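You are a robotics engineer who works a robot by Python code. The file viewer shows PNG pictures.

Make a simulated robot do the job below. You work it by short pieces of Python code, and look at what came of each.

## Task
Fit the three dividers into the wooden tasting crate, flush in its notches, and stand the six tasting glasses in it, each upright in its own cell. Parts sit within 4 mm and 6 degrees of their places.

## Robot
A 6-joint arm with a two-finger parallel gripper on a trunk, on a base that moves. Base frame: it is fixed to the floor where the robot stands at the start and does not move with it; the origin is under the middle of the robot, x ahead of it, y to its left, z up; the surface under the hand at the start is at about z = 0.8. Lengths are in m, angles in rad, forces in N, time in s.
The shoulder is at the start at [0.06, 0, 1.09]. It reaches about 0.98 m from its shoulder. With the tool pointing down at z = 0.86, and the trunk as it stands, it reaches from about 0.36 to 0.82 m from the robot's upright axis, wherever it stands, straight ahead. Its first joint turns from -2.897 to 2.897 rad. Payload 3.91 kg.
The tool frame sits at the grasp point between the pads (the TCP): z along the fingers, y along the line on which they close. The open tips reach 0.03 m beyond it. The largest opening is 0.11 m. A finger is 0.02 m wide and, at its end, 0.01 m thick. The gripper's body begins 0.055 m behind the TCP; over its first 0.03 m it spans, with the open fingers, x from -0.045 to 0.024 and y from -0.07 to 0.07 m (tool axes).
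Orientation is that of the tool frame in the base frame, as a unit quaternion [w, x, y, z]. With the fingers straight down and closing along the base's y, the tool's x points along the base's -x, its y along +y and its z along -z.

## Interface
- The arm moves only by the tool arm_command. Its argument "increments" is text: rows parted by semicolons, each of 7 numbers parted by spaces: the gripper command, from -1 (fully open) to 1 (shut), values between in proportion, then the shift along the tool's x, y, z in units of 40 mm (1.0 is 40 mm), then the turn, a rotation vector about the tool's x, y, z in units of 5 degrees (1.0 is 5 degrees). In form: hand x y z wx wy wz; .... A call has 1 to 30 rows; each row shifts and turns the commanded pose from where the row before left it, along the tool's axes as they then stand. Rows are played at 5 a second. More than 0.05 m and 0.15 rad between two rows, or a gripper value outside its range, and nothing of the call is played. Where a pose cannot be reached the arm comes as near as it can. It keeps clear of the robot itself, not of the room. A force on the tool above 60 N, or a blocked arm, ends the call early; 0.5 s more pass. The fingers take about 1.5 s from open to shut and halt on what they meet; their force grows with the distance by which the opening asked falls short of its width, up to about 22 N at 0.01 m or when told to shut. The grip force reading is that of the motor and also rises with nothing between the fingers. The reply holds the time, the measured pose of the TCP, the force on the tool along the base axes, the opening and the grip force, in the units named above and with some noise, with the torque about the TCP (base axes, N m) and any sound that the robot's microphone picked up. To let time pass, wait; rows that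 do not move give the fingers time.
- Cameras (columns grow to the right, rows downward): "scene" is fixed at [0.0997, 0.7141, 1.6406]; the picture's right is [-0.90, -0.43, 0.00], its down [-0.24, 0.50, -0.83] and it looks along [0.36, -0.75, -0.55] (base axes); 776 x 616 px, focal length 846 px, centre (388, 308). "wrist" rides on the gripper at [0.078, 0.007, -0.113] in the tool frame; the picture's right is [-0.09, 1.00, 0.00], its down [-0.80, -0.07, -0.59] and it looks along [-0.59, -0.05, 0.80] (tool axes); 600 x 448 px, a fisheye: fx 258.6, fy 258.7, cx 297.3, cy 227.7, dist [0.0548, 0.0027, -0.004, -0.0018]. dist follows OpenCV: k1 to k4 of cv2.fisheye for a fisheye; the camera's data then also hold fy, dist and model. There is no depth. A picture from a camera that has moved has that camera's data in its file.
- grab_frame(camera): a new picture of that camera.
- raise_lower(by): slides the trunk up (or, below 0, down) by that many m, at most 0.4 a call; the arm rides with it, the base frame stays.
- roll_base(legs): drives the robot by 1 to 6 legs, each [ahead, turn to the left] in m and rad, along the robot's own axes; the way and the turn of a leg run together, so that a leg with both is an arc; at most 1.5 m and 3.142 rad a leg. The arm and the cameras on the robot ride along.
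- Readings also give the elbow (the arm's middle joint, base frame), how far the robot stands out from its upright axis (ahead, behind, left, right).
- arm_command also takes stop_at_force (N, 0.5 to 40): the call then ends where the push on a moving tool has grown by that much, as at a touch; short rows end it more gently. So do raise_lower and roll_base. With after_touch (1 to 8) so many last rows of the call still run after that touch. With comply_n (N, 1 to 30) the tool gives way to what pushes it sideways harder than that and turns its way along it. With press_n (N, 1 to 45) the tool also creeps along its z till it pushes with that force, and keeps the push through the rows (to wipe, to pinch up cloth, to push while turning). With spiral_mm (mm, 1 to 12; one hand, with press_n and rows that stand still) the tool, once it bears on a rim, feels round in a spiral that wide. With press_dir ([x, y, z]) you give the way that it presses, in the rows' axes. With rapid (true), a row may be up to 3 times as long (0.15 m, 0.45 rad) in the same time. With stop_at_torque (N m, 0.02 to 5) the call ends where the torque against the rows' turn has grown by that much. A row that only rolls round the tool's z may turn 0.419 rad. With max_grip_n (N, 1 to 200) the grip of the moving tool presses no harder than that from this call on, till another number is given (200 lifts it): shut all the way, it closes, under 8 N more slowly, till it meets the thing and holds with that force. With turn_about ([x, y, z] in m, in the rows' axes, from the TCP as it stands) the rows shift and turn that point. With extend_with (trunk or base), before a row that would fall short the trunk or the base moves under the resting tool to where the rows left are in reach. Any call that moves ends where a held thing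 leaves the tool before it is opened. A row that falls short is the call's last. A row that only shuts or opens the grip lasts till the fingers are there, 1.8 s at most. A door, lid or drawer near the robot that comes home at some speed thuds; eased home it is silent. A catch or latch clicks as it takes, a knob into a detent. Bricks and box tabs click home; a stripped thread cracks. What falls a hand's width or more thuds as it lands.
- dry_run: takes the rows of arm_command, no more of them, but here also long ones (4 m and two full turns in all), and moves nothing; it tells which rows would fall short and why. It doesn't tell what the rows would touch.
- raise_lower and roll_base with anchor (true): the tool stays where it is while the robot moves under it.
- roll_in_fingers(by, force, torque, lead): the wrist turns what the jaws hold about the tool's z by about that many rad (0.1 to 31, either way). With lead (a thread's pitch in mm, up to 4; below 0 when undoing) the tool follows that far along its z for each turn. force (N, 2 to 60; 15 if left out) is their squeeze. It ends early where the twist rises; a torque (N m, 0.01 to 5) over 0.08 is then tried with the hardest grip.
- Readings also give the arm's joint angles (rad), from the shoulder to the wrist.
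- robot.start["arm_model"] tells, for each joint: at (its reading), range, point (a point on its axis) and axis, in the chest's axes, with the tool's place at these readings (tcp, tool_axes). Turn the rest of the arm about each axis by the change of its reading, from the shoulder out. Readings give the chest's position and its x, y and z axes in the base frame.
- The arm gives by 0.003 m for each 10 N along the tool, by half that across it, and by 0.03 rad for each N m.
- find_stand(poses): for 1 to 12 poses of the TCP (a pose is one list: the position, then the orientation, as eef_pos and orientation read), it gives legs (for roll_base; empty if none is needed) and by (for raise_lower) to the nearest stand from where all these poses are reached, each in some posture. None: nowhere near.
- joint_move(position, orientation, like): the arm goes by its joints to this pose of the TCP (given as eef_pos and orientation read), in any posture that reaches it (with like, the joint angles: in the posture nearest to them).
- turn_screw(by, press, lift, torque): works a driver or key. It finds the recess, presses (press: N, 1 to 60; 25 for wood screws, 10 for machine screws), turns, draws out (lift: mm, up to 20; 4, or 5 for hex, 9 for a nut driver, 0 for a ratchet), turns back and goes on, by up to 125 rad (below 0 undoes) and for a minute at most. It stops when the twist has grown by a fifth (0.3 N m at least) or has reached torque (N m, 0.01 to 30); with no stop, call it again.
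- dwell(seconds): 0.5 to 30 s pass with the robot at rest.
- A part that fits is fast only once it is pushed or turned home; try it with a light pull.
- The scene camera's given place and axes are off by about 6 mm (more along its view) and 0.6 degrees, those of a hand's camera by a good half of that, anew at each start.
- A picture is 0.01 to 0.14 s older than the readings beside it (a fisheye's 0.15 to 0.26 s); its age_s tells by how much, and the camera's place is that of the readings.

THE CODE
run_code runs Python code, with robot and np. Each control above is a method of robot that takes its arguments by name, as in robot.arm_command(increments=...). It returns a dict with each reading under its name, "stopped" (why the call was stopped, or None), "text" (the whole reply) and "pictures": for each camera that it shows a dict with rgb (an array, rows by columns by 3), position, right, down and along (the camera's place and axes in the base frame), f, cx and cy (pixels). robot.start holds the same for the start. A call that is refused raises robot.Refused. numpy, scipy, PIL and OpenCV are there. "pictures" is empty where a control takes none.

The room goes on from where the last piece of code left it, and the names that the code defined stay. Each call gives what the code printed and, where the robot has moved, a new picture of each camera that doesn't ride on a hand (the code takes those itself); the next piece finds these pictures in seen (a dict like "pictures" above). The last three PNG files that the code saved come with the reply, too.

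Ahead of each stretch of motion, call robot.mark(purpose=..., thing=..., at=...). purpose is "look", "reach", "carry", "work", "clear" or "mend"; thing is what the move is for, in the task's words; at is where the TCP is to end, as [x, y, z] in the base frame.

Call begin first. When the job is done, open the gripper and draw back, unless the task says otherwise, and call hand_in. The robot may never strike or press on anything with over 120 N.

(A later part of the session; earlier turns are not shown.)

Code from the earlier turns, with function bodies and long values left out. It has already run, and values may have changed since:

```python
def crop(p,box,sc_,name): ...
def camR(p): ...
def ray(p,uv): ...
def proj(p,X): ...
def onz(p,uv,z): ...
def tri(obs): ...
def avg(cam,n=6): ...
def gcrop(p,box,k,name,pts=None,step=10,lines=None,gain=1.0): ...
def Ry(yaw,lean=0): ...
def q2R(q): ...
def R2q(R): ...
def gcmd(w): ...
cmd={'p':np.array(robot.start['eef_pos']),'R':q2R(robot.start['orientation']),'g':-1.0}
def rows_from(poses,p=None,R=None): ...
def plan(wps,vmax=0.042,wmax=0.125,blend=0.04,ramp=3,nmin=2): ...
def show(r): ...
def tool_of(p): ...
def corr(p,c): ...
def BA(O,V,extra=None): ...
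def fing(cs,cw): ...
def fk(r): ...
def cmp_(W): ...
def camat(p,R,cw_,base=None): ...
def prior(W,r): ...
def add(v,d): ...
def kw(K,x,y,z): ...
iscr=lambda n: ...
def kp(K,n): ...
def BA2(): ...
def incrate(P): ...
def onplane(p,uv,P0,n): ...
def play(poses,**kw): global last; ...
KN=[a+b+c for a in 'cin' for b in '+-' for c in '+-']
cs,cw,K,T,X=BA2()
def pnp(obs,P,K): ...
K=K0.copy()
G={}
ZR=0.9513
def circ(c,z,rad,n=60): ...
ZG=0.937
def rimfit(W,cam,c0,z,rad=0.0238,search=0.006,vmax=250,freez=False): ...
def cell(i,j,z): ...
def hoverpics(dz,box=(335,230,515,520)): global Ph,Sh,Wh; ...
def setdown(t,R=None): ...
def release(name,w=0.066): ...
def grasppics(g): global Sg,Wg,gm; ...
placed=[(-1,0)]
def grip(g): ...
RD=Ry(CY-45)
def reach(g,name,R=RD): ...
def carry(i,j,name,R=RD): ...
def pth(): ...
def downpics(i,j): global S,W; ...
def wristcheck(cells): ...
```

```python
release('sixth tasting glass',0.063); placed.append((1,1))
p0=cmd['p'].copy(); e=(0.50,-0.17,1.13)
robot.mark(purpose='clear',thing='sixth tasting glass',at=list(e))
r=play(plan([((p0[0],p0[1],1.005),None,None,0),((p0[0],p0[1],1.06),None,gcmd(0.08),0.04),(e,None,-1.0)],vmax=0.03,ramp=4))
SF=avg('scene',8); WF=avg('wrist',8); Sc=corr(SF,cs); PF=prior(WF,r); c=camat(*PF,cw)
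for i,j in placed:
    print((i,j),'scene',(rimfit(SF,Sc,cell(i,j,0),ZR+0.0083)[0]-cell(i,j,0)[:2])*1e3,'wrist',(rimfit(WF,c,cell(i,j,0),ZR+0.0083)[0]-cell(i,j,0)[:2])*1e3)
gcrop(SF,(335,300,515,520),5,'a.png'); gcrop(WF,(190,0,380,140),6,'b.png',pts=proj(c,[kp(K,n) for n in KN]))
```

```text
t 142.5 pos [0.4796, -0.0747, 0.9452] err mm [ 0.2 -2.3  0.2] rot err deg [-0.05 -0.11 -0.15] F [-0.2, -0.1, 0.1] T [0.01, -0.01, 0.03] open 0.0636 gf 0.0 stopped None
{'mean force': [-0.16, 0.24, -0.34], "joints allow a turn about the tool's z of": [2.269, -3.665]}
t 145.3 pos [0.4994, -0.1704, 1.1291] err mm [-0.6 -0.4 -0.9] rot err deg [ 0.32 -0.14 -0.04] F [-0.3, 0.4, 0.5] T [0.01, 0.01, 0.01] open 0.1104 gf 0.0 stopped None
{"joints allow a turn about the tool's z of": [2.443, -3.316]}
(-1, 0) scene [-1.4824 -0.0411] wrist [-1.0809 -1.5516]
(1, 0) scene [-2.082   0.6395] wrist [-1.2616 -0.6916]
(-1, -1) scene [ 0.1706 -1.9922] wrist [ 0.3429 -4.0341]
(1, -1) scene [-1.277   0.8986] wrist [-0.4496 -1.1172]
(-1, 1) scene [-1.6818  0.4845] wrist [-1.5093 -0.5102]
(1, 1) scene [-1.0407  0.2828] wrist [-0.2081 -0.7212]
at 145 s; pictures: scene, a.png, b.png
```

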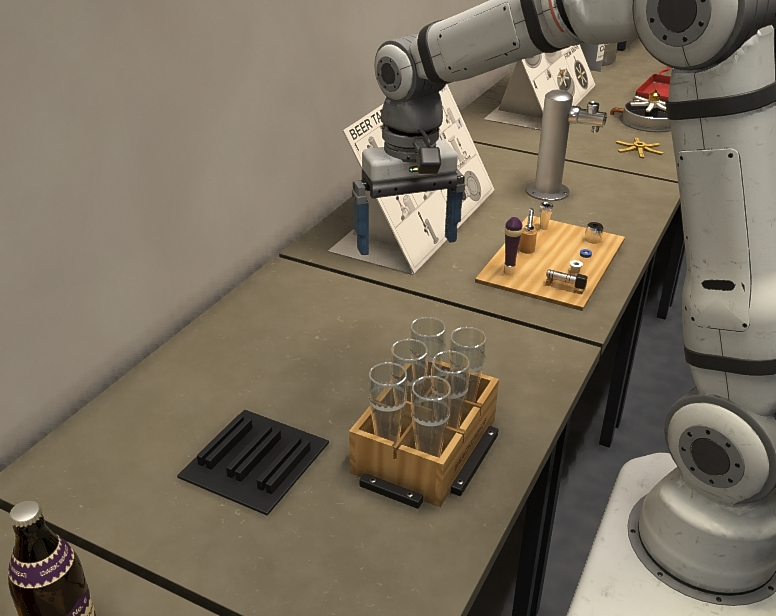

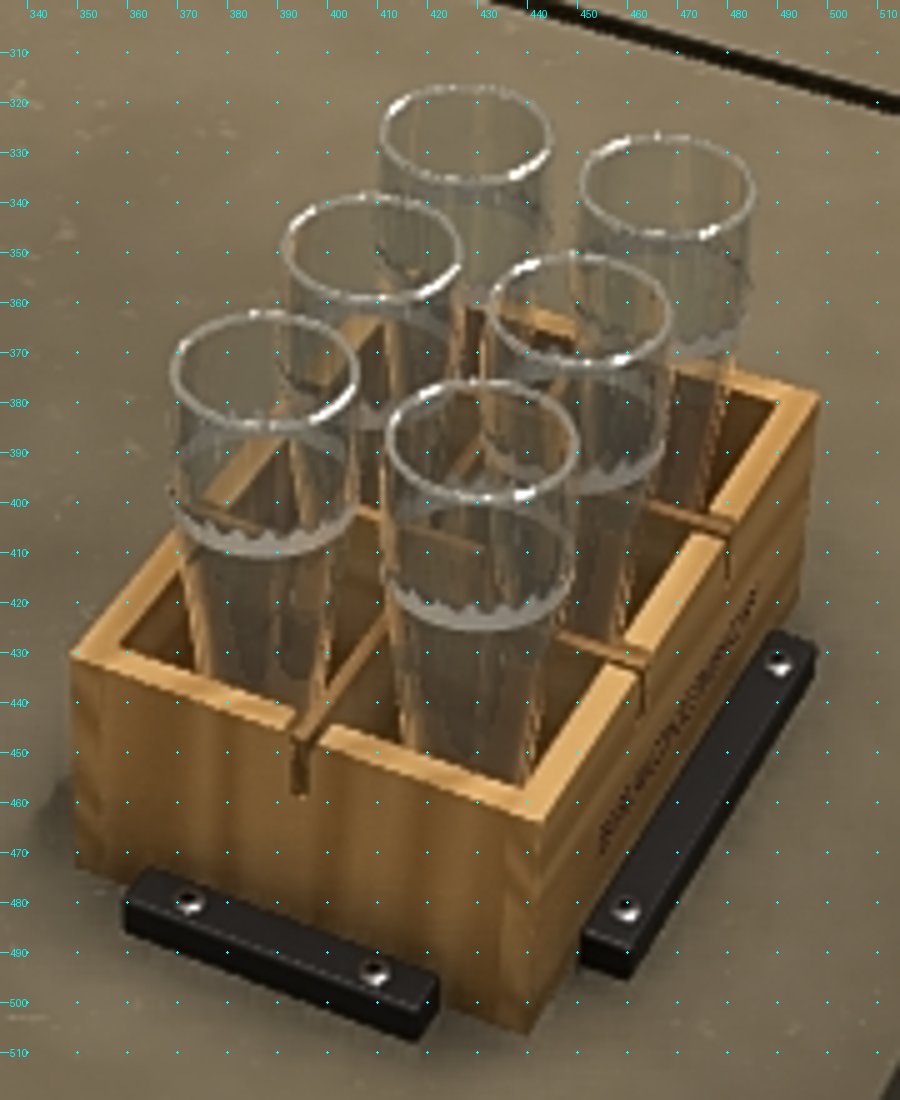

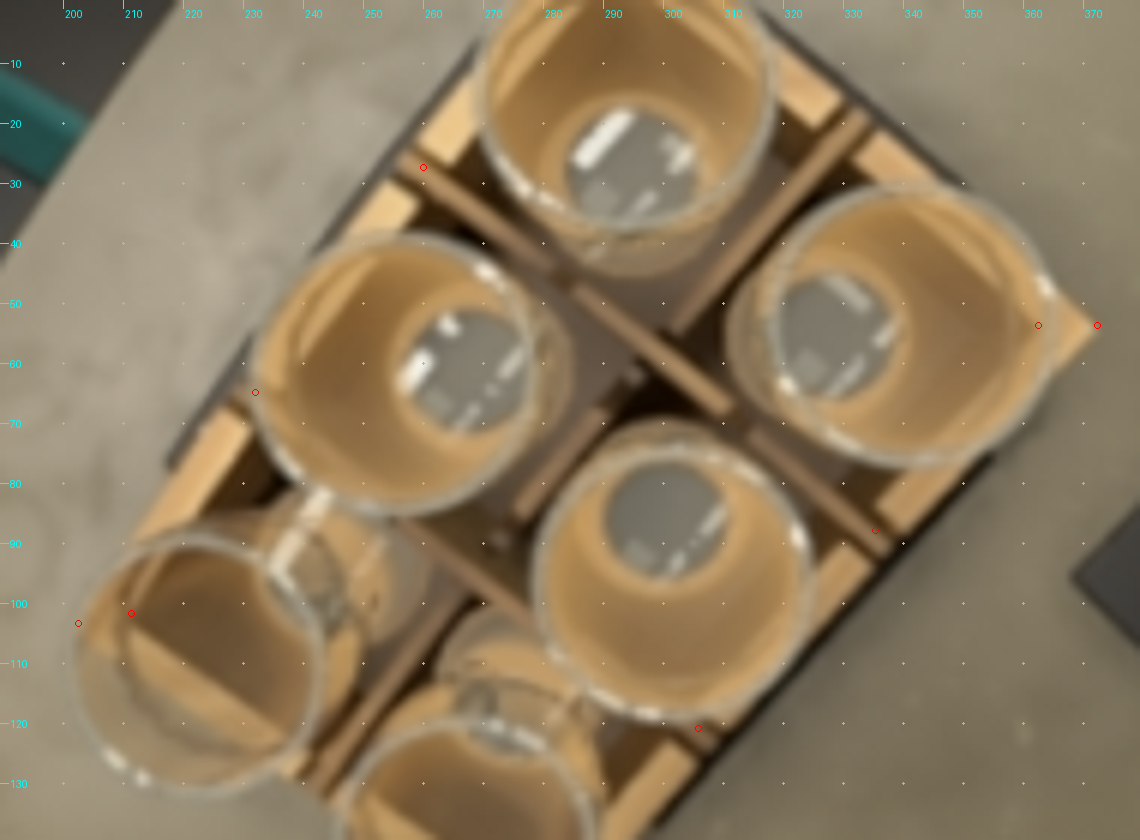

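```python
gcrop(WF,(195,50,325,170),9,'b.png',pts=proj(c,[kp(K,n) for n in KN]),step=5)
Tq=pnp({'n-+':(259.0,28.3),'n++':(335.2,89.1),'c++':(372,54.7)},PF,K); c2=camat(*Tq,cw)
for dz in (0.0083,0.0098):
  print(dz)
  for i,j in placed:
    print((i,j),'scene',(rimfit(SF,Sc,cell(i,j,0),ZR+dz)[0]-cell(i,j,0)[:2])*1e3,'wrist',(rimfit(WF,c2,cell(i,j,0),ZR+dz)[0]-cell(i,j,0)[:2])*1e3)
seg=lambda a,b:np.linspace(a,b,20)
Ls=[seg(kp(K,t+a),kp(K,t+b)) for t in 'ic' for a,b in(('--','-+'),('-+','++'),('++','+-'),('+-','--'))]+[seg(kp(K,'n--'),kp(K,'n+-')),seg(kp(K,'n-+'),kp(K,'n++')),seg(kw(K,0,-.1,K[6]),kw(K,0,.1,K[6]))]+[circ(cell(i,j,0),ZR+0.009,0.0238) for i,j in placed]+[circ(cell(i,j,0),0.808,0.024) for i,j in placed]
gcrop(WF,(190,0,380,170),6,'a.png',lines=[proj(c2,L) for L in Ls])
```

```text
pnp [-0.0002  0.001  -0.0008  0.0017  0.0002 -0.0007] rms 0.25581964904609694
0.0083
(-1, 0) scene [-1.4824 -0.0411] wrist [-1.2582 -0.1338]
(1, 0) scene [-2.082   0.6395] wrist [-1.5693  0.6861]
(-1, -1) scene [ 0.1706 -1.9922] wrist [ 0.1184 -2.5023]
(1, -1) scene [-1.277   0.8986] wrist [-0.8222  0.4297]
(-1, 1) scene [-1.6818  0.4845] wrist [-1.3875  0.4861]
(1, 1) scene [-1.0407  0.2828] wrist [-0.4568  0.5154]
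0.0098
(-1, 0) scene [-2.1689  1.8213] wrist [-1.1437  0.0144]
(1, 0) scene [-2.8857  2.5478] wrist [-1.7157  0.8211]
(-1, -1) scene [-0.5148  0.1051] wrist [ 0.2603 -2.0713]
(1, -1) scene [-2.1367  2.878 ] wrist [-0.9852  0.8797]
(-1, 1) scene [-2.3463  2.2287] wrist [-1.4098  0.4894]
(1, 1) scene [-1.8597  2.035 ] wrist [-0.5976  0.3633]
at 145 s; pictures: b.png, a.png
```

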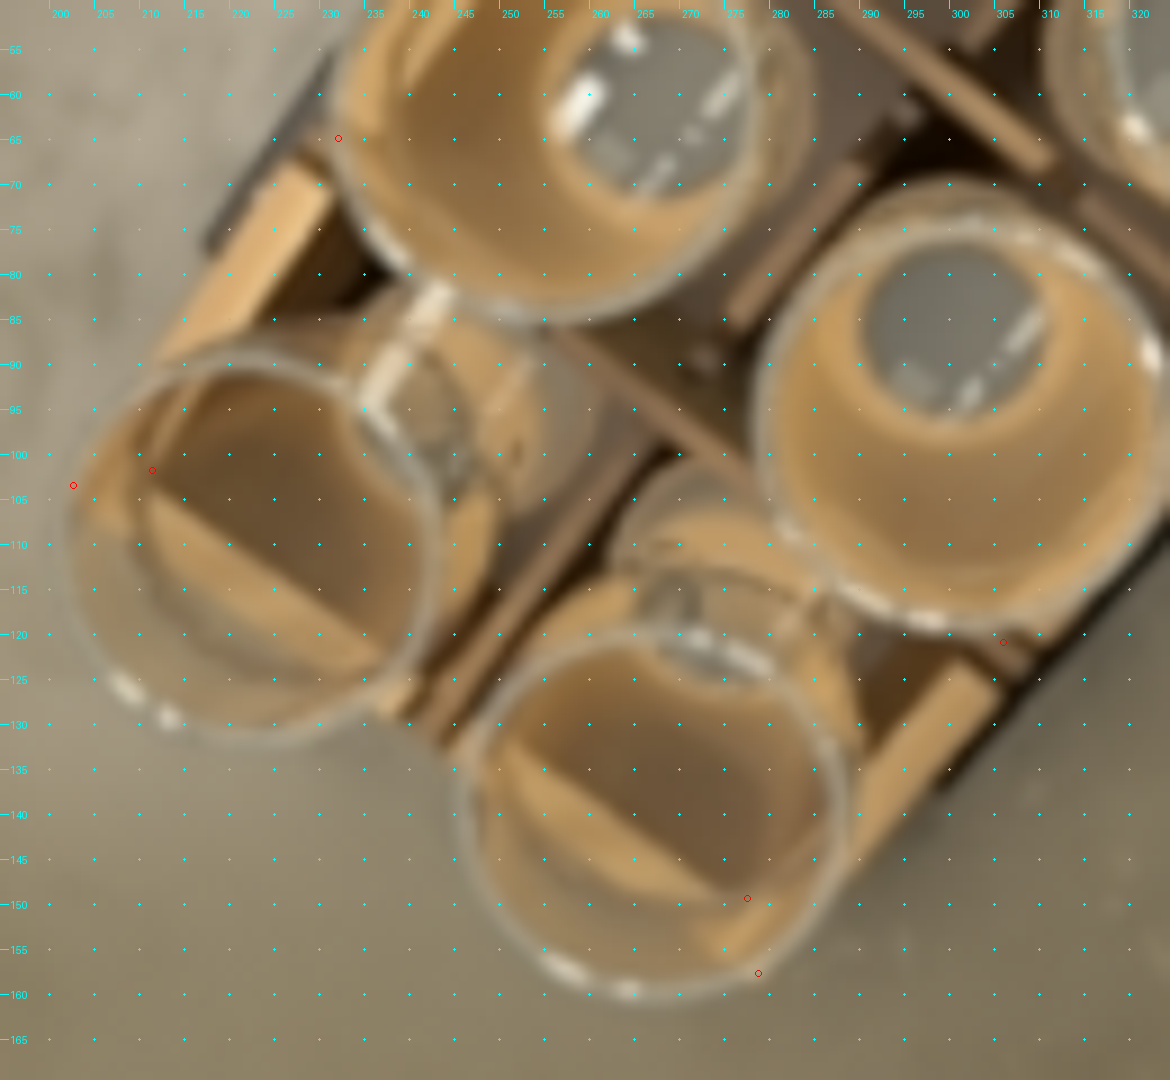

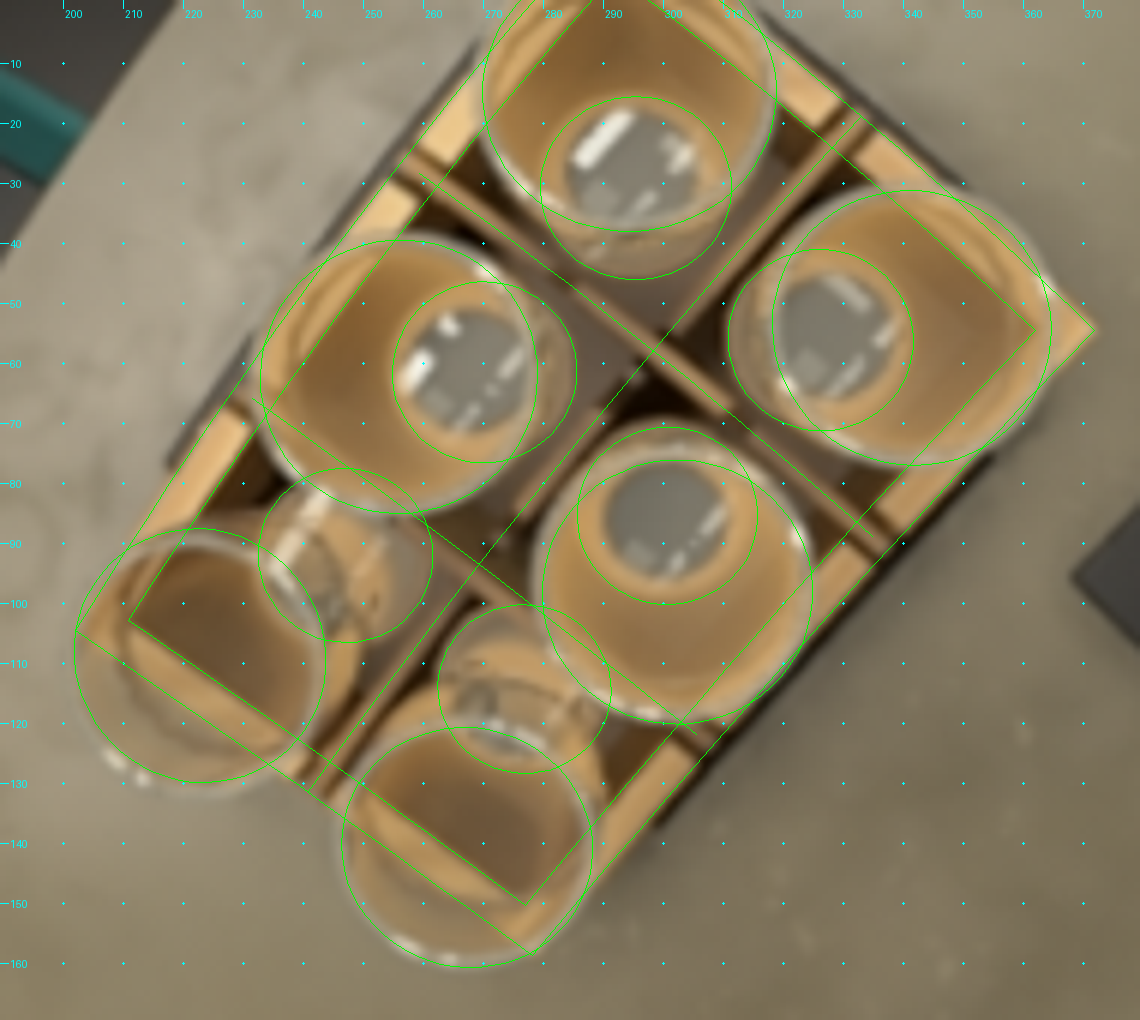

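Request:
hand_in()

```text
Handed in.
```

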